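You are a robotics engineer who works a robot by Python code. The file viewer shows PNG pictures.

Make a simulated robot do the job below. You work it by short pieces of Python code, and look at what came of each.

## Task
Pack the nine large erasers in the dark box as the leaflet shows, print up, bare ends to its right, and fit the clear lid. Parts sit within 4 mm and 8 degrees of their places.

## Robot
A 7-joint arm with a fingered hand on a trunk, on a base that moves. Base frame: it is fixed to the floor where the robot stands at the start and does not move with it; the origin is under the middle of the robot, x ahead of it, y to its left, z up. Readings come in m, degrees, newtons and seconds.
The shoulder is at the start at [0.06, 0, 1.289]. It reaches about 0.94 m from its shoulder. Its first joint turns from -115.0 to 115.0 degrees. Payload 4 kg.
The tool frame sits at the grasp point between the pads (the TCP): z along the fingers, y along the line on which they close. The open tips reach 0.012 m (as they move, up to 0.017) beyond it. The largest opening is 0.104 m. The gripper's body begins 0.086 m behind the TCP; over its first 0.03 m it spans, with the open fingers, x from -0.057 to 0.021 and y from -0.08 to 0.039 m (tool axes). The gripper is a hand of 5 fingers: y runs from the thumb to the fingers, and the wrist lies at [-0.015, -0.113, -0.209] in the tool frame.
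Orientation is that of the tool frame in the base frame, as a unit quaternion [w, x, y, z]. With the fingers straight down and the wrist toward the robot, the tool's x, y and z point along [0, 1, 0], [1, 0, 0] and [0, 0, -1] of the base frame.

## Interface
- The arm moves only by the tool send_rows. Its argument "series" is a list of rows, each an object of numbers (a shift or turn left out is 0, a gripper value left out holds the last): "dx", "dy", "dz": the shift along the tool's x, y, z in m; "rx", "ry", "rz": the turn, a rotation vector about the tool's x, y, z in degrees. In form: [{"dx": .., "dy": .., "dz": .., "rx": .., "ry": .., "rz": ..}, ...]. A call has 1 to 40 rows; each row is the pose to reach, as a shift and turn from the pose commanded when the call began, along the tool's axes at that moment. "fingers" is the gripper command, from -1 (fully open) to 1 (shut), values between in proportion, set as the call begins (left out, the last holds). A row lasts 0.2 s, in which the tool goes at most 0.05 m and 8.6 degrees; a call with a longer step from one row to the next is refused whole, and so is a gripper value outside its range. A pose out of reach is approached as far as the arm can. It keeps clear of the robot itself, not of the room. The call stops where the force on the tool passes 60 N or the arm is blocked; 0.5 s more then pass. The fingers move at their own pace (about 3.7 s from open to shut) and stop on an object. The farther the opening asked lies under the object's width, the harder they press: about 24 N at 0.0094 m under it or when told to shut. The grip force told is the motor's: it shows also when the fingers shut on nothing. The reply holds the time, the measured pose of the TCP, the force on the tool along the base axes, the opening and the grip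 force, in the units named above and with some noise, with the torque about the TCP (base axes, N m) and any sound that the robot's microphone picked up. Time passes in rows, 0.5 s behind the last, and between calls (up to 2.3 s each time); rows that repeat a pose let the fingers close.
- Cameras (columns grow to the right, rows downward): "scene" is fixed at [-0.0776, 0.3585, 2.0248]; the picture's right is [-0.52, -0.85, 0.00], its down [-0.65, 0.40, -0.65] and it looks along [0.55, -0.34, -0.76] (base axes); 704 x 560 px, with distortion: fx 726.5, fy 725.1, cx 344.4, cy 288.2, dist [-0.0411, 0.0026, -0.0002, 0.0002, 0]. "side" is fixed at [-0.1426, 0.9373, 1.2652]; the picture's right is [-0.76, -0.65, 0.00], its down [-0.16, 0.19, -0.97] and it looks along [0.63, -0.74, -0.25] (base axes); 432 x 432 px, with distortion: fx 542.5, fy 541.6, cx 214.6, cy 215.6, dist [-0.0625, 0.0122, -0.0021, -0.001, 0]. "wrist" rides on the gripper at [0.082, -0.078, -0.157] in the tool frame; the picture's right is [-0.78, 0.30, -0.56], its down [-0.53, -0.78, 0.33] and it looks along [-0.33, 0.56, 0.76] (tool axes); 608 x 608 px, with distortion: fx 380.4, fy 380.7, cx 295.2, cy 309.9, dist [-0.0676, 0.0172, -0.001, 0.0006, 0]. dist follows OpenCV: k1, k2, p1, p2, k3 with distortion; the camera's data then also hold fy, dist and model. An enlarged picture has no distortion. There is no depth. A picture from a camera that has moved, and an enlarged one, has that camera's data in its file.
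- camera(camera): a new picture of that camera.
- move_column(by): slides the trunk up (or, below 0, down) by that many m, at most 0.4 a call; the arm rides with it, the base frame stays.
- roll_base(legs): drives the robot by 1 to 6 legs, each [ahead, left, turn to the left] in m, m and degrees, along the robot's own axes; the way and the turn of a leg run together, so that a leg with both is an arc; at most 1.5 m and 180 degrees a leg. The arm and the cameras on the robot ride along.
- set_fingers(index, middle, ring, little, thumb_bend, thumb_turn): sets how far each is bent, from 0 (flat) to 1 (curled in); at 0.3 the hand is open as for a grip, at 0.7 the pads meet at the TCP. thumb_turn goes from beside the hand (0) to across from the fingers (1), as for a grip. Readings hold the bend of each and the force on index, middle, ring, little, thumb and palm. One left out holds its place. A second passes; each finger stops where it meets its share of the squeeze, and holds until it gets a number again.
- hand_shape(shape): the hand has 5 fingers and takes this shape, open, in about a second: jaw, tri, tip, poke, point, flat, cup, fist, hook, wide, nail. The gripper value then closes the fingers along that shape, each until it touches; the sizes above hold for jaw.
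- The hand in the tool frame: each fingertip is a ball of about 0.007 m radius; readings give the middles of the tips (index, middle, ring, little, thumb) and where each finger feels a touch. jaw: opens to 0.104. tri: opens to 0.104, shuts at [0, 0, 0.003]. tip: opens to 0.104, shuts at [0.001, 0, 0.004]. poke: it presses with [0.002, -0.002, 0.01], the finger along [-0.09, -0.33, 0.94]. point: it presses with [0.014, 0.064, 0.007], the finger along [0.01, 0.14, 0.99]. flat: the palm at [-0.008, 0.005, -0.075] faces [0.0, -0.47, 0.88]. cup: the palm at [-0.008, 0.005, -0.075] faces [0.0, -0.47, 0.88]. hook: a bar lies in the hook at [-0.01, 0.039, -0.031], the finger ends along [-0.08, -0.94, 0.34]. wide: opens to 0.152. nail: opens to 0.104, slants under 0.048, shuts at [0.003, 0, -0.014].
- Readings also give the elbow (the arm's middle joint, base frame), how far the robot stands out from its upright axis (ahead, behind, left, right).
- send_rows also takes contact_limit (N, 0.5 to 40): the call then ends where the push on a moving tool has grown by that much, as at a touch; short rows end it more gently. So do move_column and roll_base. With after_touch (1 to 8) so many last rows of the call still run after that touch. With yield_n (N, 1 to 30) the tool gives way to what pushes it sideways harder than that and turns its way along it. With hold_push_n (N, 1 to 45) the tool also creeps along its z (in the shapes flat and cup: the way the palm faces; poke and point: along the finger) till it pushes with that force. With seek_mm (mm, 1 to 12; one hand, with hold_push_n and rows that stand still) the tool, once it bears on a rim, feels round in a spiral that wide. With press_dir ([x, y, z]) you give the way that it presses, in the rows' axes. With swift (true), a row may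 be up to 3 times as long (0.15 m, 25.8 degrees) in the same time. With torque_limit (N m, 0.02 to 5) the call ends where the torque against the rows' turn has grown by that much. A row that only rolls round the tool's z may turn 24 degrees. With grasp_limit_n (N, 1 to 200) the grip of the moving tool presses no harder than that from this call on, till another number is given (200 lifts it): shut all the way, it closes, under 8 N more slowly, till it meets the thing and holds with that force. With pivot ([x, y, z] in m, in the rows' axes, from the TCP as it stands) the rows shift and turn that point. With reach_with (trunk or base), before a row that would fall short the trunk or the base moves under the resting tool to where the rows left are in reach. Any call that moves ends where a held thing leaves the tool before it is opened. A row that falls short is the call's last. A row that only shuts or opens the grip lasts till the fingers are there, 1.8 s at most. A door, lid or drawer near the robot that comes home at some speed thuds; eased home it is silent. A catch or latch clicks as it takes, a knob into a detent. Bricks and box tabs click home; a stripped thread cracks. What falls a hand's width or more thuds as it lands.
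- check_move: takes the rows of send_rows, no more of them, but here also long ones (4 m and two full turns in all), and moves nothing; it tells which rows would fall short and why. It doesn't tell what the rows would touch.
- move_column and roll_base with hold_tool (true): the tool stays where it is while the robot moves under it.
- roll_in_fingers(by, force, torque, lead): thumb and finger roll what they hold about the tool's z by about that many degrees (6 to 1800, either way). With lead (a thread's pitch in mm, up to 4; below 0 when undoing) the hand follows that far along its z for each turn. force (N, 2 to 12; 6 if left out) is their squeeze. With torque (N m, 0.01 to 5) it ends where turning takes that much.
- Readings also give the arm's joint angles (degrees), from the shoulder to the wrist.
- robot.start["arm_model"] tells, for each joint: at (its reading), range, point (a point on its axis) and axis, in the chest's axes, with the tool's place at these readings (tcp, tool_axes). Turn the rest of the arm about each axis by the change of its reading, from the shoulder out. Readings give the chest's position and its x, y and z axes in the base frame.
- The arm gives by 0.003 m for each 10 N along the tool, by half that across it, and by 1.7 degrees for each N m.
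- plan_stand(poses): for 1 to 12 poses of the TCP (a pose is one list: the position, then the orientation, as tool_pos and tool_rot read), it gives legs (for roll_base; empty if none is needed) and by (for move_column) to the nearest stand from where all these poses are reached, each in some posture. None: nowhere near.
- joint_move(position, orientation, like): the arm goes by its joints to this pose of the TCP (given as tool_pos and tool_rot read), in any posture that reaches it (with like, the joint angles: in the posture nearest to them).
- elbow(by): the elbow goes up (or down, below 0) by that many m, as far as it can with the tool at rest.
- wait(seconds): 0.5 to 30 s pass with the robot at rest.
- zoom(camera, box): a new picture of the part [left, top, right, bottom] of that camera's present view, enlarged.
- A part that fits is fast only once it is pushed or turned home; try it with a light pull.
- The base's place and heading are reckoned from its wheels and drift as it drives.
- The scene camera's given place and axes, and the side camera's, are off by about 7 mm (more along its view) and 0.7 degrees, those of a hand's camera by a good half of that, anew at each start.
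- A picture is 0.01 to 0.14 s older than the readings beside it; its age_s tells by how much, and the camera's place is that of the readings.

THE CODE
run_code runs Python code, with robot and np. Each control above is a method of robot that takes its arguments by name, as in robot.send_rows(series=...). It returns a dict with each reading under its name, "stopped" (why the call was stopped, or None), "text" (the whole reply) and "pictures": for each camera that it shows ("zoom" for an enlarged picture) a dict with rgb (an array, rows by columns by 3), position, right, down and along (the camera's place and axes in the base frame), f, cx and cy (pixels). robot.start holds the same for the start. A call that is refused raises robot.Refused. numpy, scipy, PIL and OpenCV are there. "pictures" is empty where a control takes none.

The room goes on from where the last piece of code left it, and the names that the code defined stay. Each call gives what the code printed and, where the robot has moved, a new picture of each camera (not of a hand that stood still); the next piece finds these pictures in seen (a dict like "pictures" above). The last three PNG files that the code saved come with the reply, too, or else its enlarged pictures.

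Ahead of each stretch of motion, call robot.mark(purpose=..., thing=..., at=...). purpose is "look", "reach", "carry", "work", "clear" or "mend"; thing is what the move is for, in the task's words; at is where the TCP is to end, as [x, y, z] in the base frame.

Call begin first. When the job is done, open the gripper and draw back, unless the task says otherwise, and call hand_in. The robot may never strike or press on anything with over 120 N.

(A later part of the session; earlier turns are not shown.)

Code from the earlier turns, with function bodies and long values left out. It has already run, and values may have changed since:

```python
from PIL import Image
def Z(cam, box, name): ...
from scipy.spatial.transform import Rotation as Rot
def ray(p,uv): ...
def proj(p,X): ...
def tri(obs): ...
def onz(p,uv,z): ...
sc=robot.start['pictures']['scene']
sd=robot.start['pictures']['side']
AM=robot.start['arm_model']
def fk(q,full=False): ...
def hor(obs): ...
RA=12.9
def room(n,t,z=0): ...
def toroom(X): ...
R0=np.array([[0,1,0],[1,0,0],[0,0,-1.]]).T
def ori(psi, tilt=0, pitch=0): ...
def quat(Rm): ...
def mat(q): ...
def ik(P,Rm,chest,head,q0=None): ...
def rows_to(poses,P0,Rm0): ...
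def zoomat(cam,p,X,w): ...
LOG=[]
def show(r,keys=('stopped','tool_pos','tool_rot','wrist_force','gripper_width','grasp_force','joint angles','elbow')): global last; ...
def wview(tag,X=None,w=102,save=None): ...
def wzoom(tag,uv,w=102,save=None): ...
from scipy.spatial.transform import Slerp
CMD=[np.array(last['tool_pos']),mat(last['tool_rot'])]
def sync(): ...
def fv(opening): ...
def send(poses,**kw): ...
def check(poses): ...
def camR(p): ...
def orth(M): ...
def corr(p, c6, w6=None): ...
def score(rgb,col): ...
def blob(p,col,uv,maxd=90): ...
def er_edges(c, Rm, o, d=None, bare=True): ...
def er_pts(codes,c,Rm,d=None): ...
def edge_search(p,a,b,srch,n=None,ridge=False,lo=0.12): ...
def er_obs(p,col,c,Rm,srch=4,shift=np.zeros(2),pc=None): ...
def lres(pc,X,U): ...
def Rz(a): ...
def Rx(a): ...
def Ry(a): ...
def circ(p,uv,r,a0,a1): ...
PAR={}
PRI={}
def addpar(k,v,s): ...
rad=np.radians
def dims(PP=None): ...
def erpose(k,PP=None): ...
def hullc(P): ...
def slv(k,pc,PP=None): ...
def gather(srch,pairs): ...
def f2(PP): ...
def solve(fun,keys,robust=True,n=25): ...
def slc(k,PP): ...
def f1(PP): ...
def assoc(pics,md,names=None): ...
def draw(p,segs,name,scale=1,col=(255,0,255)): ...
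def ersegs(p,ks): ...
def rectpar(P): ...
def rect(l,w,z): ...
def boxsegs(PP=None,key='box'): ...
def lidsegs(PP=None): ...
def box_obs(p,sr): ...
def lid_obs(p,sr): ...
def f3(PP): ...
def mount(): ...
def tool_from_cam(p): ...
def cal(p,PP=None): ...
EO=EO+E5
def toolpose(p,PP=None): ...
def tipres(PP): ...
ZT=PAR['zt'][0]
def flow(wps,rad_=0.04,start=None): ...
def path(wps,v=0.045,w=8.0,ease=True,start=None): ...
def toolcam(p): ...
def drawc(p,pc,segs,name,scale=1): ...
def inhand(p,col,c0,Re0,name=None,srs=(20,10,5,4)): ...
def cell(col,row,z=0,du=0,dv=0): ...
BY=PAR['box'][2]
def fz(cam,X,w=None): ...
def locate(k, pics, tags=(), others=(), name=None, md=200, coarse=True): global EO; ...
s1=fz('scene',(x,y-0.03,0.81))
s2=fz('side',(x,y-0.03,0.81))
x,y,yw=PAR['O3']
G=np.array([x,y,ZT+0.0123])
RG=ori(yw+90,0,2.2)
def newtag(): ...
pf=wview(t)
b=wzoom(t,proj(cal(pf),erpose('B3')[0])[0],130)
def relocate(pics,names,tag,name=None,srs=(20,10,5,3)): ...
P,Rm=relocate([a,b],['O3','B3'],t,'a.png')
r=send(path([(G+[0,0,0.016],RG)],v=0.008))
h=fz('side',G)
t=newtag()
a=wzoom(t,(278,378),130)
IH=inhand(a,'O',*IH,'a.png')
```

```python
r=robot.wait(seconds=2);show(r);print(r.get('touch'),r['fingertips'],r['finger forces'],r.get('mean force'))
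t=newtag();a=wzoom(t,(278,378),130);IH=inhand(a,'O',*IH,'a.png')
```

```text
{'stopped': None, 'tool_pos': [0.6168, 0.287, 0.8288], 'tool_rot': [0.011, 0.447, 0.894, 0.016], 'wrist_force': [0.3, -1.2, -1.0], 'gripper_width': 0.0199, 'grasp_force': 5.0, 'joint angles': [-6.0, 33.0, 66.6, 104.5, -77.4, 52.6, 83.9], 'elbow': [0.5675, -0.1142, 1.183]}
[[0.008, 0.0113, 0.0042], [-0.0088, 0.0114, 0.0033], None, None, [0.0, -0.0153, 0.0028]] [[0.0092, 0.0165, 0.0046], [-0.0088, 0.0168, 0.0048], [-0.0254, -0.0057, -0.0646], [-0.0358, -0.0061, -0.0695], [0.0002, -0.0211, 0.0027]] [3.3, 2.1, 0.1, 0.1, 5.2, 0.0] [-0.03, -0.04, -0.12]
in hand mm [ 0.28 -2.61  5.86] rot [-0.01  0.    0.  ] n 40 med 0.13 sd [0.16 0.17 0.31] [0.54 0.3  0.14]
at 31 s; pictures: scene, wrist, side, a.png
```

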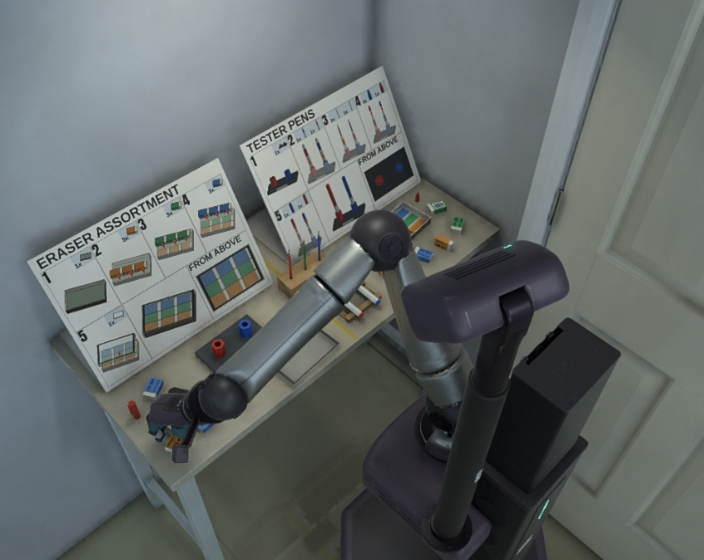

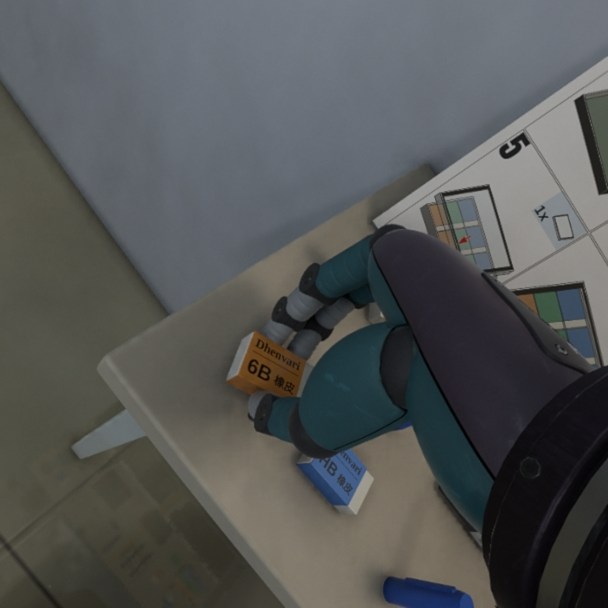

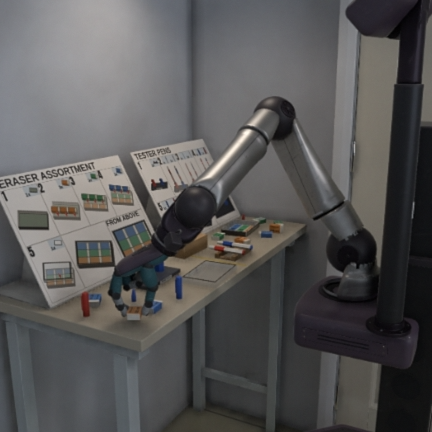

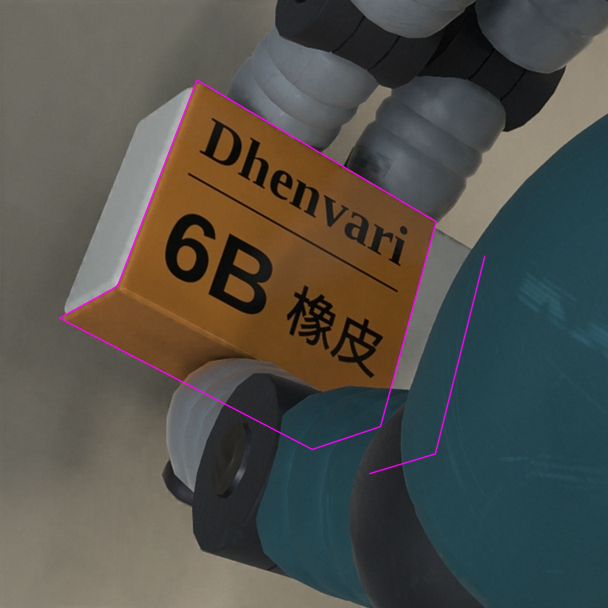

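```python
def path(wps,v=0.045,w=8.0,acc=0.25,start=None):
    # acc: share of full speed gained per row
    pts=[start or tuple(CMD)]+[(np.array(P,float),Rm) for P,Rm in wps]
    s=[0]
    for (a,A),(b,B) in zip(pts,pts[1:]):
        s.append(s[-1]+max(np.linalg.norm(b-a)/v,np.degrees(Rot.from_matrix(A.T@B).magnitude())/w,1e-6))
    s=np.array(s);Ps=np.array([p for p,_ in pts]);sl=Slerp(s,Rot.from_matrix([r for _,r in pts]))
    n=1
    while True:
        i=np.arange(1,n+1);st=np.minimum(1,acc*np.minimum(i,n+1-i))
        if st.sum()>=s[-1]-1e-4: break
        n+=1
    u=np.minimum(np.cumsum(st)/st.sum()*s[-1],s[-1])
    return [(np.array([np.interp(x,s,Ps[:,i]) for i in range(3)]),sl(x).as_matrix()) for x in u]
def toolfor(c_des,R_des,ih=None):
    ih=ih or IH;Rt=R_des@ih[1].T;return np.array(c_des)-Rt@ih[0],Rt
T1,RB=toolfor(cell(1,-1,0.018+0.007+0.008,-0.001,0.001),Rz(BY))
ps=path(flow([(G+[0,0,0.072],RG),(room(0.70,-0.45,ZT+0.085),RB),(T1+[0,0,0.03],RB),(T1,RB)],0.05),v=0.036,acc=0.18);print(len(ps))
if check(ps):
    r=send(ps)
    t=newtag();pf=wview(t);a7=wzoom(t,(278,378),130)
    b7=wzoom(t,proj(cal(pf),cell(0,0,0.01))[0],330);drawc(b7,cal(b7),boxsegs(),'b.png',1.5)
    IH=inhand(a7,'O',*IH,'a.png')
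```

```text
28
check: every row is in reach
{'stopped': 'stopped in row 23: the arm was blocked (forearm on something outside); the commanded pose is now the measured one', 'tool_pos': [0.792, -0.2925, 0.8842], 'tool_rot': [0.006, 0.595, 0.803, 0.024], 'wrist_force': [0.0, -0.8, -0.9], 'gripper_width': 0.0218, 'grasp_force': 5.2, 'joint angles': [105.7, 66.6, 112.1, 111.6, -65.6, 60.8, 10.6], 'elbow': [0.371, -0.4994, 1.0267]}
  err mm [0. 0. 0.] deg [0. 0. 0.] tips [[0.009, 0.0151, 0.004], [-0.0088, 0.0168, 0.0048], [0.0002, -0.0211, 0.0027]] [3.3, 1.9, 0.0, 0.0, 5.2, 0.0]
in hand mm [ 0.52 -2.69  5.48] rot [ 0.06  1.9  -0.86] n 40 med 0.13 sd [0.17 0.17 0.31] [0.49 0.28 0.13]
at 36 s; hardest press of base, trunk or arm so far: 37 N; pictures: scene, wrist, side, b.png, a.png
```

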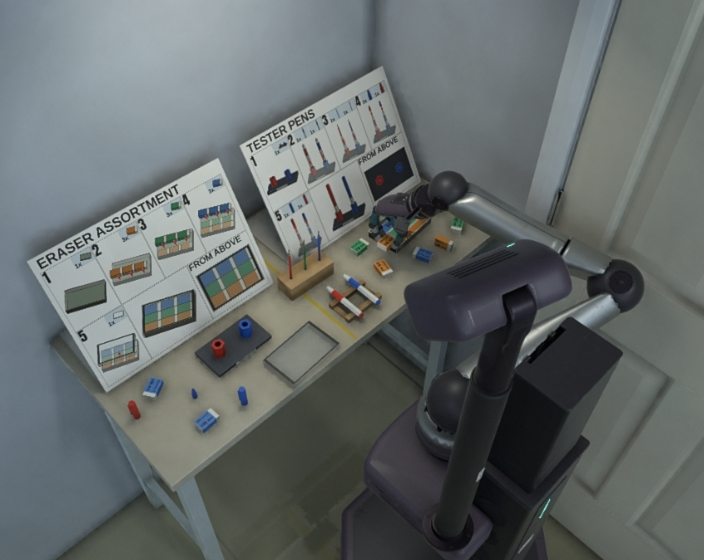

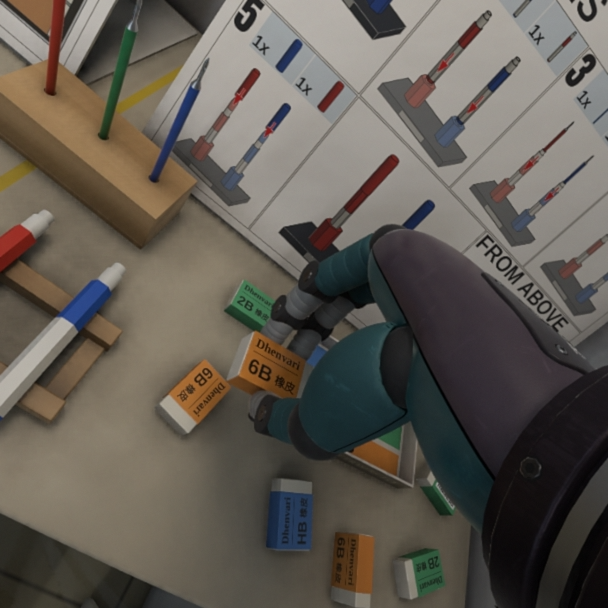

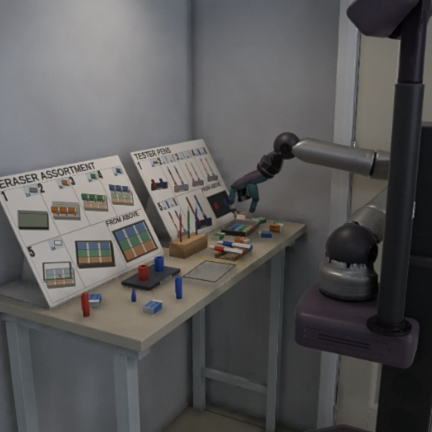

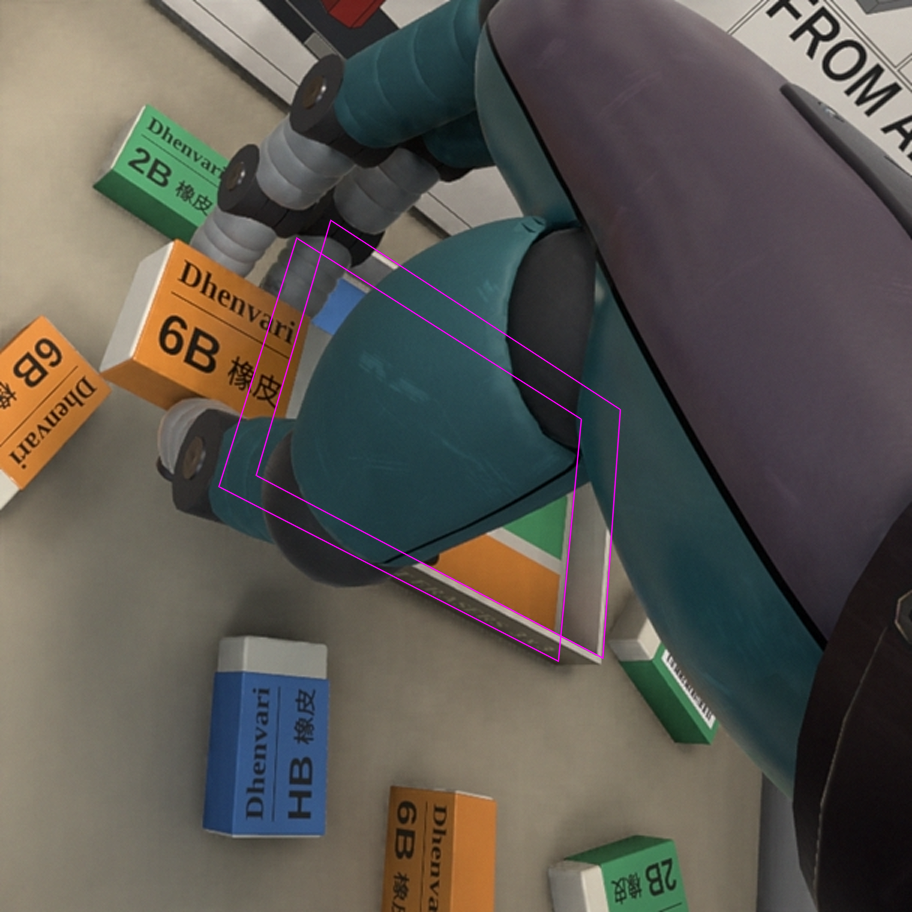

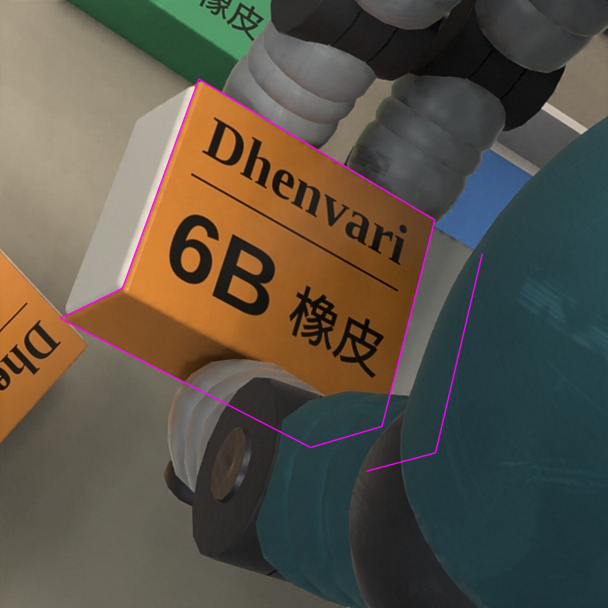

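```python
PS6=ps
AX=np.array(AM['axis']);AX/=np.linalg.norm(AX,axis=1)[:,None];PT=np.array(AM['point']);QH=np.array(AM['at']);RG_=np.array(AM['range'])
def rod(a,th):
    K=np.array([[0,-a[2],a[1]],[a[2],0,-a[0]],[-a[1],a[0],0]]);return np.eye(3)+np.sin(th)*K+(1-np.cos(th))*K@K
TA=np.array(AM['tool_axes']).T;TC=np.array(AM['tcp'])
def fkj(q):
    Rm=np.eye(3);t=np.zeros(3);pts=[];axs=[]
    for i in range(7):
        Ri=rod(AX[i],rad(q[i]-QH[i]));pts.append(Rm@PT[i]+t);axs.append(Rm@AX[i]);t=Rm@(PT[i]-Ri@PT[i])+t;Rm=Rm@Ri
    P=Rm@TC+t;pts=np.array(pts);axs=np.array(axs)
    return P,Rm@TA,pts,np.r_[np.cross(axs,P-pts).T,axs.T]
def swivel(q):
    _,_,pts,_=fkj(q);s,e,w=pts[1],pts[3],pts[5];u=(w-s)/np.linalg.norm(w-s);up=np.array([0,0,1.])-u[2]*u;up/=np.linalg.norm(up);lf=np.cross(up,u)
    return np.degrees(np.arctan2((e-s)@lf,(e-s)@up))
def sim(q,poses,chest,k=0,ref=QH,Wt=np.ones(7),sub=2,Kw=np.ones(7)):
    Rc=Rz(12.97);q=np.array(q,float);out=[];prev=fkj(q)[:2]
    for P,Rm in poses:
        Pc=Rc.T@(P-chest);Rt=Rc.T@Rm;rv=Rot.from_matrix(Rt@prev[1].T).as_rotvec()
        for j in range(sub*2):
            f=(j+1)/(sub*2);Pj=prev[0]+(Pc-prev[0])*f;Rj=Rot.from_rotvec(rv*f).as_matrix()@prev[1]
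            p,r,_,J=fkj(q);e=np.r_[Pj-p,Rot.from_matrix(Rj@r.T).as_rotvec()]
            Jp=(J/Wt).T@np.linalg.inv((J/Wt)@J.T+1e-6*np.eye(6))
            g=ref(q) if callable(ref) else Kw*rad(ref-q)
            q=q+np.degrees(Jp@e+(np.eye(7)-Jp@J)@g*k/(sub*2))
        prev=(Pc,Rt);out.append(q.copy())
    return np.array(out)
for i,l in enumerate(LOG): print(i,l['t'],l['tool_pos'],l['joint angles'],round(swivel(l['joint angles']),1),l['chest position'])
def lp(i): return (np.array(LOG[i]['tool_pos']),mat(LOG[i]['tool_rot']))
def lin(i,j,n,via=None): 
    w=([ (np.array(via),lp(i)[1]) ] if via is not None else [])+[lp(j)];L_=np.linalg.norm(np.diff(np.array([lp(i)[0]]+[x[0] for x in w]),axis=0),axis=1).sum();return path(w,v=L_/n*1.001,w=30,acc=1,start=lp(i))
MV=[(2,3,lin(2,3,12)),(4,5,lin(4,5,4)),(5,6,lin(5,6,2)),(7,8,lin(7,8,5,lp(7)[0]+[0,0,.075])),(8,9,lin(8,9,8,lp(9)[0]+[0,0,.045])),(13,14,PS6[:21]+[lp(14)])]
for name,ref in (('home',QH),('mid',RG_.mean(1))):
    for k in (0,0.03,0.1,0.3):
        print(name,k,[(round(swivel(sim(LOG[i]['joint angles'],ps_,np.array(LOG[i]['chest position']),k,ref)[-1]),1),round(swivel(LOG[j]['joint angles']),1)) for i,j,ps_ in MV])
```

```text
0 4.8 [0.461, -0.0993, 1.2404] [23.4, 2.1, 1.6, 120.5, 30.7, 25.6, -45.9] -0.0 [0.0013, 0.0001, 1.2884]
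1 5.7 [0.4609, -0.0994, 1.2405] [23.4, 2.1, 1.6, 120.5, 30.7, 25.6, -45.9] -0.0 [0.0013, 0.0001, 1.2884]
2 8.5 [0.7982, -0.1847, 1.2388] [23.4, 2.1, 1.6, 120.5, 30.7, 25.6, -45.9] -0.0 [0.3283, -0.1898, 1.2892]
3 11.6 [0.6262, 0.2827, 1.3019] [-13.7, 18.3, 49.6, 96.7, -47.6, 47.4, 58.7] -15.8 [0.3275, -0.1898, 1.2887]
4 16.9 [0.625, 0.2845, 0.9034] [-13.3, 18.3, 50.2, 96.5, -47.6, 47.6, 58.7] -15.9 [0.3283, -0.1894, 0.8877]
5 18.2 [0.609, 0.2815, 0.8351] [-20.4, 21.7, 44.1, 103.9, -57.9, 41.6, 73.1] -16.0 [0.3283, -0.1893, 0.8878]
6 19.0 [0.609, 0.2815, 0.8149] [-22.1, 23.4, 42.0, 105.3, -61.5, 39.8, 76.8] -16.3 [0.3283, -0.1893, 0.8878]
7 20.8 [0.609, 0.2815, 0.815] [-22.1, 23.4, 42.0, 105.3, -61.6, 39.8, 76.9] -16.3 [0.3283, -0.1893, 0.8878]
8 23.0 [0.6275, 0.2189, 0.895] [19.9, 23.7, 86.5, 107.4, -60.9, 53.6, 68.9] -28.0 [0.3273, -0.1897, 0.8877]
9 25.1 [0.6152, 0.2872, 0.8282] [-5.6, 33.5, 67.3, 104.7, -77.8, 52.7, 84.4] -32.7 [0.3274, -0.1895, 0.8877]
10 26.1 [0.6158, 0.2862, 0.8124] [-7.2, 34.5, 65.1, 105.7, -80.2, 51.9, 86.8] -32.6 [0.3274, -0.1896, 0.8878]
11 27.8 [0.6156, 0.2865, 0.8124] [-7.2, 34.5, 65.1, 105.7, -80.2, 51.9, 86.7] -32.6 [0.3273, -0.1896, 0.8877]
12 28.7 [0.6167, 0.2868, 0.8287] [-6.0, 33.0, 66.6, 104.6, -77.4, 52.6, 83.9] -32.1 [0.3274, -0.1895, 0.8877]
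13 30.7 [0.6168, 0.287, 0.8288] [-6.0, 33.0, 66.6, 104.5, -77.4, 52.6, 83.9] -32.1 [0.3274, -0.1894, 0.8877]
14 36.3 [0.792, -0.2925, 0.8842] [105.7, 66.6, 112.1, 111.6, -65.6, 60.8, 10.6] -81.0 [0.3283, -0.1908, 0.8894]
home 0 [(np.float64(-16.0), np.float64(-15.8)), (np.float64(-16.5), np.float64(-16.0)), (np.float64(-16.4), np.float64(-16.3)), (np.float64(-6.3), np.float64(-28.0)), (np.float64(-33.2), np.float64(-32.7)), (np.float64(-86.8), np.float64(-81.0))]
home 0.03 [(np.float64(-18.5), np.float64(-15.8)), (np.float64(-18.0), np.float64(-16.0)), (np.float64(-17.2), np.float64(-16.3)), (np.float64(-7.5), np.float64(-28.0)), (np.float64(-30.6), np.float64(-32.7)), (np.float64(-78.6), np.float64(-81.0))]
home 0.1 [(np.float64(-21.8), np.float64(-15.8)), (np.float64(-20.9), np.float64(-16.0)), (np.float64(-18.9), np.float64(-16.3)), (np.float64(-10.3), np.float64(-28.0)), (np.float64(-27.7), np.float64(-32.7)), (np.float64(-71.6), np.float64(-81.0))]
home 0.3 [(np.float64(-25.5), np.float64(-15.8)), (np.float64(-25.0), np.float64(-16.0)), (np.float64(-22.6), np.float64(-16.3)), (np.float64(-16.0), np.float64(-28.0)), (np.float64(-26.1), np.float64(-32.7)), (np.float64(-67.4), np.float64(-81.0))]
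mid 0 [(np.float64(-16.0), np.float64(-15.8)), (np.float64(-16.5), np.float64(-16.0)), (np.float64(-16.4), np.float64(-16.3)), (np.float64(-6.3), np.float64(-28.0)), (np.float64(-33.2), np.float64(-32.7)), (np.float64(-86.8), np.float64(-81.0))]
mid 0.03 [(np.float64(-13.1), np.float64(-15.8)), (np.float64(-14.4), np.float64(-16.0)), (np.float64(-15.2), np.float64(-16.3)), (np.float64(-5.1), np.float64(-28.0)), (np.float64(-23.6), np.float64(-32.7)), (np.float64(2.5), np.float64(-81.0))]
mid 0.1 [(np.float64(-9.3), np.float64(-15.8)), (np.float64(-10.7), np.float64(-16.0)), (np.float64(-13.0), np.float64(-16.3)), (np.float64(-3.5), np.float64(-28.0)), (np.float64(-12.3), np.float64(-32.7)), (np.float64(3.7), np.float64(-81.0))]
mid 0.3 [(np.float64(-6.0), np.float64(-15.8)), (np.float64(-5.4), np.float64(-16.0)), (np.float64(-8.4), np.float64(-16.3)), (np.float64(-1.9), np.float64(-28.0)), (np.float64(-3.3), np.float64(-32.7)), (np.float64(2.4), np.float64(-81.0))]
at 36 s; hardest press of base, trunk or arm so far: 37 N; pictures: none, as the robot has not moved
```

```python
def boxd(X,lo,hi):
    d=np.maximum(np.array(lo)-X,X-np.array(hi));return np.linalg.norm(np.maximum(d,0),axis=-1)+np.minimum(d.max(-1),0)
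def clear(q,chest):
    P,Rm,pts,_=fkj(q);Rc=Rz(12.97);s,e,w=pts[1],pts[3],pts[5]
    X=[e]+[e+(w-e)*f for f in np.linspace(.15,.9,7)]+[w,P+Rm@[-.015,-.085,-.172],P+Rm@[-.015,-.06,-.139],P+Rm@[.085,-.083,-.166]]
    rr=np.array([.058]+[.046]*7+[.052,.048,.038,.028]);nm=['elbow']+['fore']*7+['wrist','wrist2','flange','cam']
    Xc=np.array(X);X=toroom(Xc@Rc.T+chest)
    D_={'door':boxd(X,[-1,-1,0],[.45,-.643,2.1]),'frame':boxd(X,[.44,-1,0],[.496,-.622,2.1]),'wall':X[:,1]+.748,
        'leaf':(0.838+(X[:,2]-0.8)*0.515-X[:,0])*0.889,'table':boxd(X,[.598,-.74,.77],[1.05,.2,.8]),'refill':boxd(X,[.79,-.348,.8],[.803,-.258,.935]),
        'plat':np.where(np.arange(len(X))>=4,boxd(Xc,[-.2,-.2,-.23],[.2,.2,-.125]),1)}
    k=min(D_,key=lambda k:(D_[k]-rr).min());i=(D_[k]-rr).argmin()
    return round(float((D_[k]-rr)[i]),3),k+'-'+nm[i]
def margin(Q):
    m=np.minimum(Q-RG_[:,0],RG_[:,1]-Q).min(0);return round(float(m.min())),int(m.argmin()+1)
def RP(n,t,h,psi,tilt=0,pitch=0): return (room(n,t,ZT+h),ori(psi+RA,tilt,pitch))
def hop(a,b,h=0.05,via=()):
    w=[(np.r_[a[0][:2],max(a[0][2],ZT+h)],a[1])]+list(via)+[(np.r_[b[0][:2],ZT+h],b[1]),b];return path(flow(w,0.03,start=a),v=0.045,acc=1,start=a)
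def withswivel(q,target):
    q=np.array(q,float);P,Rm=fkj(q)[:2]
    for i in range(400):
        s=swivel(q)
        if abs(s-target)<0.3: break
        p,r,_,J=fkj(q);nv=np.linalg.svd(J)[2][-1];ds=(swivel(q+nv*0.01)-s)/0.01
        q=q+nv*np.clip((target-s)/ds,-2,2)+np.degrees(np.linalg.pinv(J)@np.r_[P-p,Rot.from_matrix(Rm@r.T).as_rotvec()])
    return q
SEQ=[('O3p',RP(.739,-.614,.027,5),.05),('O2',RP(.653,-.599,.016,13,55),.05),('O2p',RP(.731,-.528,.028,95,-35),.06),('O1',RP(.70,-.447,.013,-104),.05),('O1p',RP(.735,-.571,.027,5),.05),
('G2',RP(.673,-.671,.013,-150),.05),('G2p',RP(.766,-.612,.027,5),.05),('G3',RP(.746,-.682,.012,-113,-35),.05),('G3e',RP(.66,-.5,.016,45,55),.06),('G3b',RP(.66,-.5,.016,45,-35),.02),('G3p',RP(.758,-.526,.028,95,55),.05),
('G1',RP(.783,-.455,.013,2),.05),('G1p',RP(.762,-.569,.027,5),.05),('B1',RP(.666,-.543,.013,20),.05),('B1p',RP(.793,-.61,.027,-85),.05),('B2',RP(.797,.104,.013,-57),.09),('B2p',RP(.785,-.524,.027,95),.09),
('B3',RP(.667,.071,.013,4),.08),('B3p',RP(.789,-.567,.027,5),.08),('lid',RP(.656,-.162,.013,4),.06),('lidp',RP(.762,-.569,.02,5),.06)]
cur=lp(14)
def runseq(n,t,z,verbose=True,sw0=0):
    chest=room(n,t,z);q=ik(cur[0],cur[1],chest,12.97)[0];q=withswivel(sim(q,[cur],chest)[-1],sw0);a=cur;out=[]
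    for nm,b,h in SEQ:
        Q=sim(q,hop(a,b,h),chest,sub=1);c=min(clear(x,chest) for x in Q);out.append((nm,c,margin(Q),round(swivel(Q[-1]))))
        if verbose: print('   ',out[-1],Q[-1].round(0))
        q=withswivel(Q[-1],sw0) if abs(swivel(Q[-1])-sw0)>20 else Q[-1];a=b
    return out
for st in [(0.278,-0.258,0.888),(0.278,-0.258,1.0),(0.22,-0.258,0.95)]:
    print(st);runseq(*st)
```

```text
(0.278, -0.258, 0.888)
    ('O3p', (0.052, 'frame-fore'), (28, 2), 2) [ 51.  29.  -3.  89.  44.  50. -83.]
    ('O2', (0.052, 'frame-fore'), (-58, 7), -1) [  56.   10.    5.  134.  151.   29. -230.]
    ('O2p', (0.005, 'leaf-wrist'), (-37, 7), -10) [  39.   62.   12.   39.    5.  127. -110.]
    ('O1', (-0.02, 'leaf-wrist'), (-64, 7), -16) [  49.   21.   45.  109.  -55.   74. -236.]
    ('O1p', (0.008, 'frame-fore'), (-214, 7), -52) [ 100.   50.   78.   96.  -34.   43. -386.]
    ('G2', (0.017, 'wall-cam'), (-263, 7), 50) [   6.   56.  -64.   73.   12.   78. -269.]
    ('G2p', (0.0, 'frame-fore'), (-228, 7), -42) [  89.   47.   63.   85.  -19.   43. -400.]
    ('G3', (0.057, 'frame-fore'), (-262, 7), 49) [ -10.   51.  -72.  103.   61.   19. -320.]
    ('G3e', (0.051, 'plat-cam'), (-99, 5), 0) [  56.    7.   -3.  138. -259.   49. -208.]
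    ('G3b', (0.022, 'wall-wrist'), (-160, 5), 4) [  48.   41.   -5.   78. -324.   99.  -93.]
    ('G3p', (0.017, 'frame-fore'), (-160, 5), -7) [  65.   36.   12.   93. -305.   79. -194.]
    ('G1', (0.024, 'frame-fore'), (-153, 5), 0) [  33.   18.   -0.  106. -317.   31.  -68.]
    ('G1p', (0.088, 'frame-fore'), (-157, 5), 1) [  45.   26.   -3.   93. -316.   46.  -79.]
    ('B1', (0.021, 'frame-wrist'), (-153, 5), 1) [  54.   20.   -2.  104. -314.   56. -103.]
    ('B1p', (0.024, 'frame-wrist'), (-195, 5), 32) [  -4.   40.  -52.   85. -357.   42.   51.]
    ('B2', (0.052, 'leaf-cam'), (-248, 5), -19) [ -37.   49.   25.   60. -412.   92.  120.]
    ('B2p', (0.061, 'wall-wrist'), (-248, 5), -28) [  55.   53.   35.   54. -356.   99. -121.]
    ('B3', (0.065, 'wall-wrist'), (-261, 5), -17) [ -12.   21.   51.  111. -425.   51.   95.]
    ('B3p', (0.096, 'refill-flange'), (-253, 5), 4) [  39.   28.   -8.   89. -315.   46.  -77.]
    ('lid', (0.109, 'refill-flange'), (-190, 5), 11) [  26.  -14.   40.  137. -354.   17.    7.]
    ('lidp', (0.095, 'frame-fore'), (-186, 5), 8) [  35.   27.  -17.   93. -308.   49.  -85.]
(0.278, -0.258, 1.0)
    ('O3p', (0.053, 'frame-fore'), (39, 4), 3) [  50.   39.   -5.   93.   57.   41. -100.]
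    ('O2', (0.024, 'plat-cam'), (-66, 7), 5) [  43.   34.   -9.  134.  160.   53. -238.]
    ('O2p', (0.005, 'leaf-wrist'), (-61, 7), 4) [  33.   69.   -4.   43.   14.  116. -119.]
    ('O1', (-0.02, 'leaf-wrist'), (-53, 7), -9) [  27.   31.   18.  114.  -59.   57. -224.]
    ('O1p', (-0.008, 'frame-fore'), (-205, 7), -60) [  98.   64.   73.  101.  -55.   34. -377.]
    ('G2', (0.017, 'wall-cam'), (-283, 7), 81) [   1.   82.  -84.   77.   45.   77. -281.]
    ('G2p', (-0.032, 'frame-fore'), (-213, 7), -60) [  92.   66.   70.   90.  -49.   37. -385.]
    ('G3', (0.053, 'frame-fore'), (-308, 7), 35) [   4.   52.  -46.  105.  203.    3. -463.]
    ('G3e', (-0.036, 'plat-cam'), (-420, 7), 13) [  38.   35.  -22.  138.  121.   68. -592.]
    ('G3b', (-0.033, 'plat-cam'), (-407, 7), 22) [  34.   56.  -27.   80.   50.   96. -469.]
    ('G3p', (-0.008, 'frame-fore'), (-388, 7), -19) [  74.   51.   25.   93.   47.   65. -560.]
    ('G1', (0.002, 'frame-fore'), (-383, 7), -6) [  43.   32.   11.  111.   65.   17. -457.]
    ('G1p', (0.084, 'frame-fore'), (-284, 7), -1) [  49.   37.    2.   98.   55.   34. -456.]
    ('B1', (0.021, 'frame-wrist'), (-306, 7), -2) [  60.   33.    4.  109.   54.   43. -478.]
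    ('B1p', (0.024, 'frame-wrist'), (-299, 7), 59) [ -12.   65.  -70.   90.   48.   37. -334.]
    ('B2', (0.052, 'leaf-cam'), (-99, 7), -18) [ -38.   57.   22.   65.  -54.   82. -232.]
    ('B2p', (-0.017, 'frame-elbow'), (-291, 7), -80) [  69.   82.   83.   60.  -44.   97. -463.]
    ('B3', (0.065, 'wall-wrist'), (-325, 7), 34) [ -98.   43.  -54.  115.   17.   13. -320.]
    ('B3p', (0.034, 'frame-fore'), (-235, 7), -33) [  76.   48.   46.   94.   -8.   24. -407.]
    ('lid', (0.107, 'plat-wrist2'), (-298, 7), -4) [   2.   10.   22.  144.   25.  -15. -372.]
    ('lidp', (0.065, 'frame-fore'), (-281, 7), -12) [  62.   39.   19.   98.   40.   27. -447.]
(0.22, -0.258, 0.95)
    ('O3p', (0.043, 'frame-fore'), (40, 2), 2) [ 45.  39.  -3.  83.  48.  44. -84.]
    ('O2', (0.047, 'frame-fore'), (13, 7), -12) [ 66.  29.  26. 128.  -3. -36. -80.]
    ('O2p', (0.006, 'leaf-wrist'), (-23, 6), -48) [  34.   85.   49.    5.  -28.  138. -104.]
    ('O1', (-0.02, 'leaf-wrist'), (-66, 7), -3) [  15.   30.    6.  101.  -46.   62. -238.]
    ('O1p', (0.003, 'frame-fore'), (-214, 7), -47) [  86.   53.   65.   91.  -34.   34. -386.]
    ('G2', (0.017, 'wall-cam'), (-265, 7), 72) [   5.   75.  -78.   63.   34.   84. -272.]
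    ('G2p', (-0.023, 'frame-fore'), (-216, 7), -53) [  81.   60.   66.   79.  -38.   41. -388.]
    ('G3', (0.05, 'frame-fore'), (-263, 7), -14) [  51.   42.   22.   95.   87.  -41. -379.]
    ('G3e', (0.025, 'plat-cam'), (-236, 7), -5) [  59.   24.   11.  133.  -58.  -45. -408.]
    ('G3b', (0.022, 'wall-wrist'), (-219, 7), 1) [  46.   52.   -1.   70. -144.  -93. -270.]
    ('G3p', (-0.004, 'frame-fore'), (-200, 7), -16) [  65.   48.   22.   86. -129.  -69. -372.]
    ('G1', (0.002, 'frame-fore'), (-194, 7), 1) [  28.   31.   -2.   99. -129.  -25. -253.]
    ('G1p', (0.083, 'frame-fore'), (-89, 7), 3) [  39.   37.   -5.   87. -131.  -40. -261.]
    ('B1', (0.021, 'frame-wrist'), (-113, 7), 1) [  49.   31.   -1.  100. -129.  -48. -285.]
    ('B1p', (0.024, 'frame-wrist'), (-106, 7), 55) [  -9.   62.  -67.   76. -147.  -45. -141.]
    ('B2', (0.052, 'leaf-cam'), (-66, 5), -15) [ -38.   59.   17.   50. -230.  -87.  -65.]
    ('B2p', (0.023, 'frame-elbow'), (-115, 7), -71) [  55.   76.   75.   40. -214. -103. -287.]
    ('B3', (0.065, 'wall-wrist'), (-136, 7), 16) [ -74.   30.  -33.  107. -205.  -21. -113.]
    ('B3p', (0.096, 'refill-flange'), (-87, 7), 7) [  33.   40.  -10.   82. -129.  -42. -259.]
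    ('lid', (0.109, 'refill-flange'), (-84, 7), 5) [ -41.   10.  -27.  132. -219.   -3. -131.]
    ('lidp', (0.087, 'frame-fore'), (-92, 7), 6) [  36.   38.   -9.   87. -127.  -41. -264.]
at 36 s; hardest press of base, trunk or arm so far: 37 N; pictures: none, as the robot has not moved
```

```python
def epath(keys,v=0.04,w=8.0,acc=0.25,rad_=0.03):
    # keys: rows of (n,t,h,psi,tilt,pitch) in the room frame; corners rounded, angles run as given
    K=np.array([list(k)+[0]*(6-len(k)) for k in keys],float);pts=[K[0]]
    for i in range(1,len(K)-1):
        a,b,c=K[i-1:i+2];fa=min(0.5,rad_/max(np.linalg.norm((a-b)[:3]),1e-6));fc=min(0.5,rad_/max(np.linalg.norm((c-b)[:3]),np.abs(c-b)[3:].max()*0.002,1e-6));fa=min(fa,rad_/max(np.abs(a-b)[3:].max()*0.002,1e-6))
        A=b+(a-b)*fa;C=b+(c-b)*fc
        pts+=[(1-u)**2*A+2*u*(1-u)*b+u*u*C for u in np.linspace(0,1,7)]
    pts.append(K[-1]);d=[]
    for a,b in zip(pts,pts[1:]):
        m=max(1,int(np.abs(b-a)[3:].max()/6));d+=[a+(b-a)*f for f in np.arange(1,m+1)/m]
    return path([RP(*x) for x in d],v,w,acc,start=RP(*K[0]))
def key(P,Rm,near=0):
    n,t,z=toroom(P);a,b,c=Rot.from_matrix(R0.T@Rm).as_euler('ZXY',degrees=True);psi=-a-RA;psi=(psi-near+180)%360-180+near
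    return np.array([n,t,z-ZT,psi,-c,-b])
def up(k,h): k=np.array(list(k)+[0]*(6-len(k)),float);k[2]=max(h,k[2]+1e-4);return k
print(key(*RP(.7,-.3,.05,100,-30,3)))
SEQ=[('O3p',(.739,-.614,.027,5),.05),('O2',(.653,-.599,.02,13,70),.05),('O2p',(.731,-.528,.028,95,-20),.06),('O1',(.70,-.447,.013,-104),.05),('O1p',(.735,-.571,.027,5),.05),
('G2',(.673,-.671,.013,-150),.05),('G2p',(.766,-.612,.027,5),.05),('G3',(.746,-.682,.012,-113,-38),.05),('G3e',(.66,-.5,.016,45,52),.06),('G3b',(.66,-.5,.016,45,-38),.02),('G3p',(.758,-.526,.028,95,52),.05),
('G1',(.783,-.455,.013,2),.05),('G1p',(.762,-.569,.027,5),.05),('B1',(.666,-.543,.013,20),.05),('B1p',(.793,-.61,.027,-85),.05),('B2',(.797,.104,.013,-57),.09),('B2p',(.785,-.524,.027,95),.09),
('B3',(.667,.071,.013,4),.08),('B3p',(.789,-.567,.027,5),.08),('lid',(.656,-.162,.013,4),.06),('lidp',(.762,-.569,.02,5),.06)]
def posture(k,chest,sw):
    P,Rm=RP(*k);q=ik(P,Rm,chest,12.97)[0];q=withswivel(sim(q,[(P,Rm)],chest)[-1],sw)
    if q[1]<0 and abs(sw)>1: q[0]+=180;q[1]*=-1;q[2]+=180
    if q[5]<0: q[4]+=180;q[5]*=-1;q[6]+=180
    return (q+180)%360-180
def table(st,sws=(-15,0,15,30,45,60)):
    chest=room(*st);a=key(*cur)
    for nm,b,h in SEQ:
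        ps_=epath([a,up(a,h),up(b,h),b],acc=1);o=[]
        for sw in sws:
            Q=sim(posture(a,chest,sw),ps_,chest,sub=1);c=min(clear(x,chest) for x in Q);m=margin(Q)
            o.append('%3d>%4d c%3d m%4d/%d'%(sw,swivel(Q[-1]),c[0]*1000,*m))
        print('%5s'%nm,' | '.join(o));a=b
table((0.278,-0.258,0.888))
```

```text
[  0.7   -0.3    0.05 100.   -30.     3.  ]
  O3p -15> -30 c  7 m   9/1 |   0>   1 c 52 m  27/2 |  15>  36 c 57 m  39/2 |  30>  42 c 57 m  39/6 |  45>  50 c 57 m  33/6 |  60>  61 c 57 m  25/6
   O2 -15> -39 c 34 m  -7/1 |   0>  -1 c 34 m -83/7 |  15>   8 c 34 m -70/7 |  30>  25 c 33 m -52/7 |  45>  51 c 33 m -26/7 |  60>  72 c 34 m  -7/7
  O2p -15> -30 c  3 m -79/7 |   0>   0 c  3 m -65/7 |  15>  29 c  3 m -52/7 |  30>  42 c  3 m -48/7 |  45>  50 c  3 m -45/7 |  60>  61 c  3 m -42/7
   O1 -15>  -2 c 31 m   2/6 |   0>   3 c 31 m   1/6 |  15>  14 c 31 m  -2/6 |  30>  76 c 31 m  -6/6 |  45>  95 c 31 m -11/6 |  60> 106 c 22 m -16/6
  O1p -15> -49 c 10 m  11/1 |   0> -11 c 56 m  24/2 |  15>   2 c 56 m  26/2 |  30>   6 c 56 m  28/2 |  45>   9 c 56 m  29/2 |  60>  13 c 56 m  31/2
   G2 -15>  22 c 17 m  33/2 |   0>  50 c 17 m  34/2 |  15>  77 c 17 m  30/6 |  30>  91 c 17 m  25/6 |  45>  99 c 17 m  21/6 |  60> 105 c 17 m  18/6
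  G2p -15> -58 c-19 m  17/1 |   0> -42 c  0 m  22/1 |  15> -28 c 22 m  31/1 |  30> -16 c 25 m  36/6 |  45>  -7 c 25 m  36/6 |  60>   1 c 25 m  35/6
   G3 -15>  34 c 46 m  40/2 |   0>  38 c 60 m  41/2 |  15>  44 c 60 m  46/2 |  30>  55 c 60 m  47/4 |  45>  67 c 60 m  39/6 |  60>  78 c 60 m  30/6
  G3e -15> -65 c 61 m -21/1 |   0> -54 c 60 m -24/1 |  15> -51 c 60 m -26/1 |  30>  -2 c 60 m -30/7 |  45>   7 c 60 m -29/7 |  60> -21 c 58 m -31/7
  G3b -15> -25 c  9 m-113/7 |   0>   2 c 16 m -98/7 |  15>  41 c 16 m -81/7 |  30>  48 c 16 m -78/7 |  45>  56 c 16 m -76/7 |  60>  65 c 16 m -74/7
  G3p -15> -29 c-11 m  -6/7 |   0> -10 c 17 m -16/7 |  15>   3 c 23 m -22/7 |  30>  16 c 23 m -26/7 |  45>  29 c 23 m -28/7 |  60>  44 c 23 m -30/7
   G1 -15>  -2 c 21 m-125/7 |   0>   4 c 40 m-119/7 |  15>  14 c 53 m-111/7 |  30>  34 c 56 m-102/7 |  45>  55 c 56 m -99/7 |  60>  69 c 56 m-100/7
  G1p -15> -20 c 58 m  36/1 |   0>   1 c 89 m  34/2 |  15>  20 c 96 m  38/2 |  30>  34 c 96 m  48/2 |  45>  46 c 96 m  40/6 |  60>  58 c 96 m  31/6
   B1 -15> -14 c 20 m  25/1 |   0>   0 c 21 m  35/2 |  15>  11 c 21 m  38/2 |  30>  24 c 21 m  42/6 |  45>  38 c 21 m  31/6 |  60>  54 c 21 m  19/6
  B1p -15>  10 c 24 m  25/1 |   0>  30 c 23 m  32/2 |  15>  59 c 23 m  36/2 |  30>  77 c 23 m  40/6 |  45>  88 c 23 m  28/6 |  60>  97 c 23 m  16/6
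   B2 -15> -34 c 50 m  10/6 |   0> -18 c 50 m  17/6 |  15>   3 c 50 m  23/6 |  30>  32 c 50 m  28/6 |  45>  62 c 50 m  26/6 |  60>  82 c 50 m  21/6
  B2p -15> -20 c 61 m  10/6 |   0>   0 c 61 m   8/6 |  15>  13 c 61 m   4/6 |  30>  22 c 61 m   2/6 |  45>  27 c 61 m   0/6 |  60>  30 c 61 m  -1/6
   B3 -15>  31 c 63 m -13/2 |   0> -17 c 63 m   8/6 |  15>  -7 c 63 m   5/6 |  30>   0 c 63 m   0/6 |  45>  81 c 63 m  -5/6 |  60> 106 c 63 m -11/6
  B3p -15>   6 c 96 m  10/2 |   0>  30 c 97 m   9/2 |  15> -67 c -1 m -44/2 |  30>  -3 c 96 m -39/1 |  45> -12 c 84 m -19/1 |  60> -24 c 61 m -17/2
  lid -15>  27 c 88 m -13/2 |   0>  13 c108 m  -2/2 |  15>   5 c108 m   2/2 |  30>   0 c108 m   2/2 |  45>  68 c109 m  11/1 |  60>  87 c109 m  15/4
 lidp -15> -72 c -9 m   6/1 |   0> -28 c 45 m -18/2 |  15>   1 c 88 m -39/1 |  30> -14 c 66 m -12/1 |  45> -25 c 50 m -16/2 |  60>  34 c102 m   7/1
at 36 s; hardest press of base, trunk or arm so far: 37 N; pictures: none, as the robot has not moved
```

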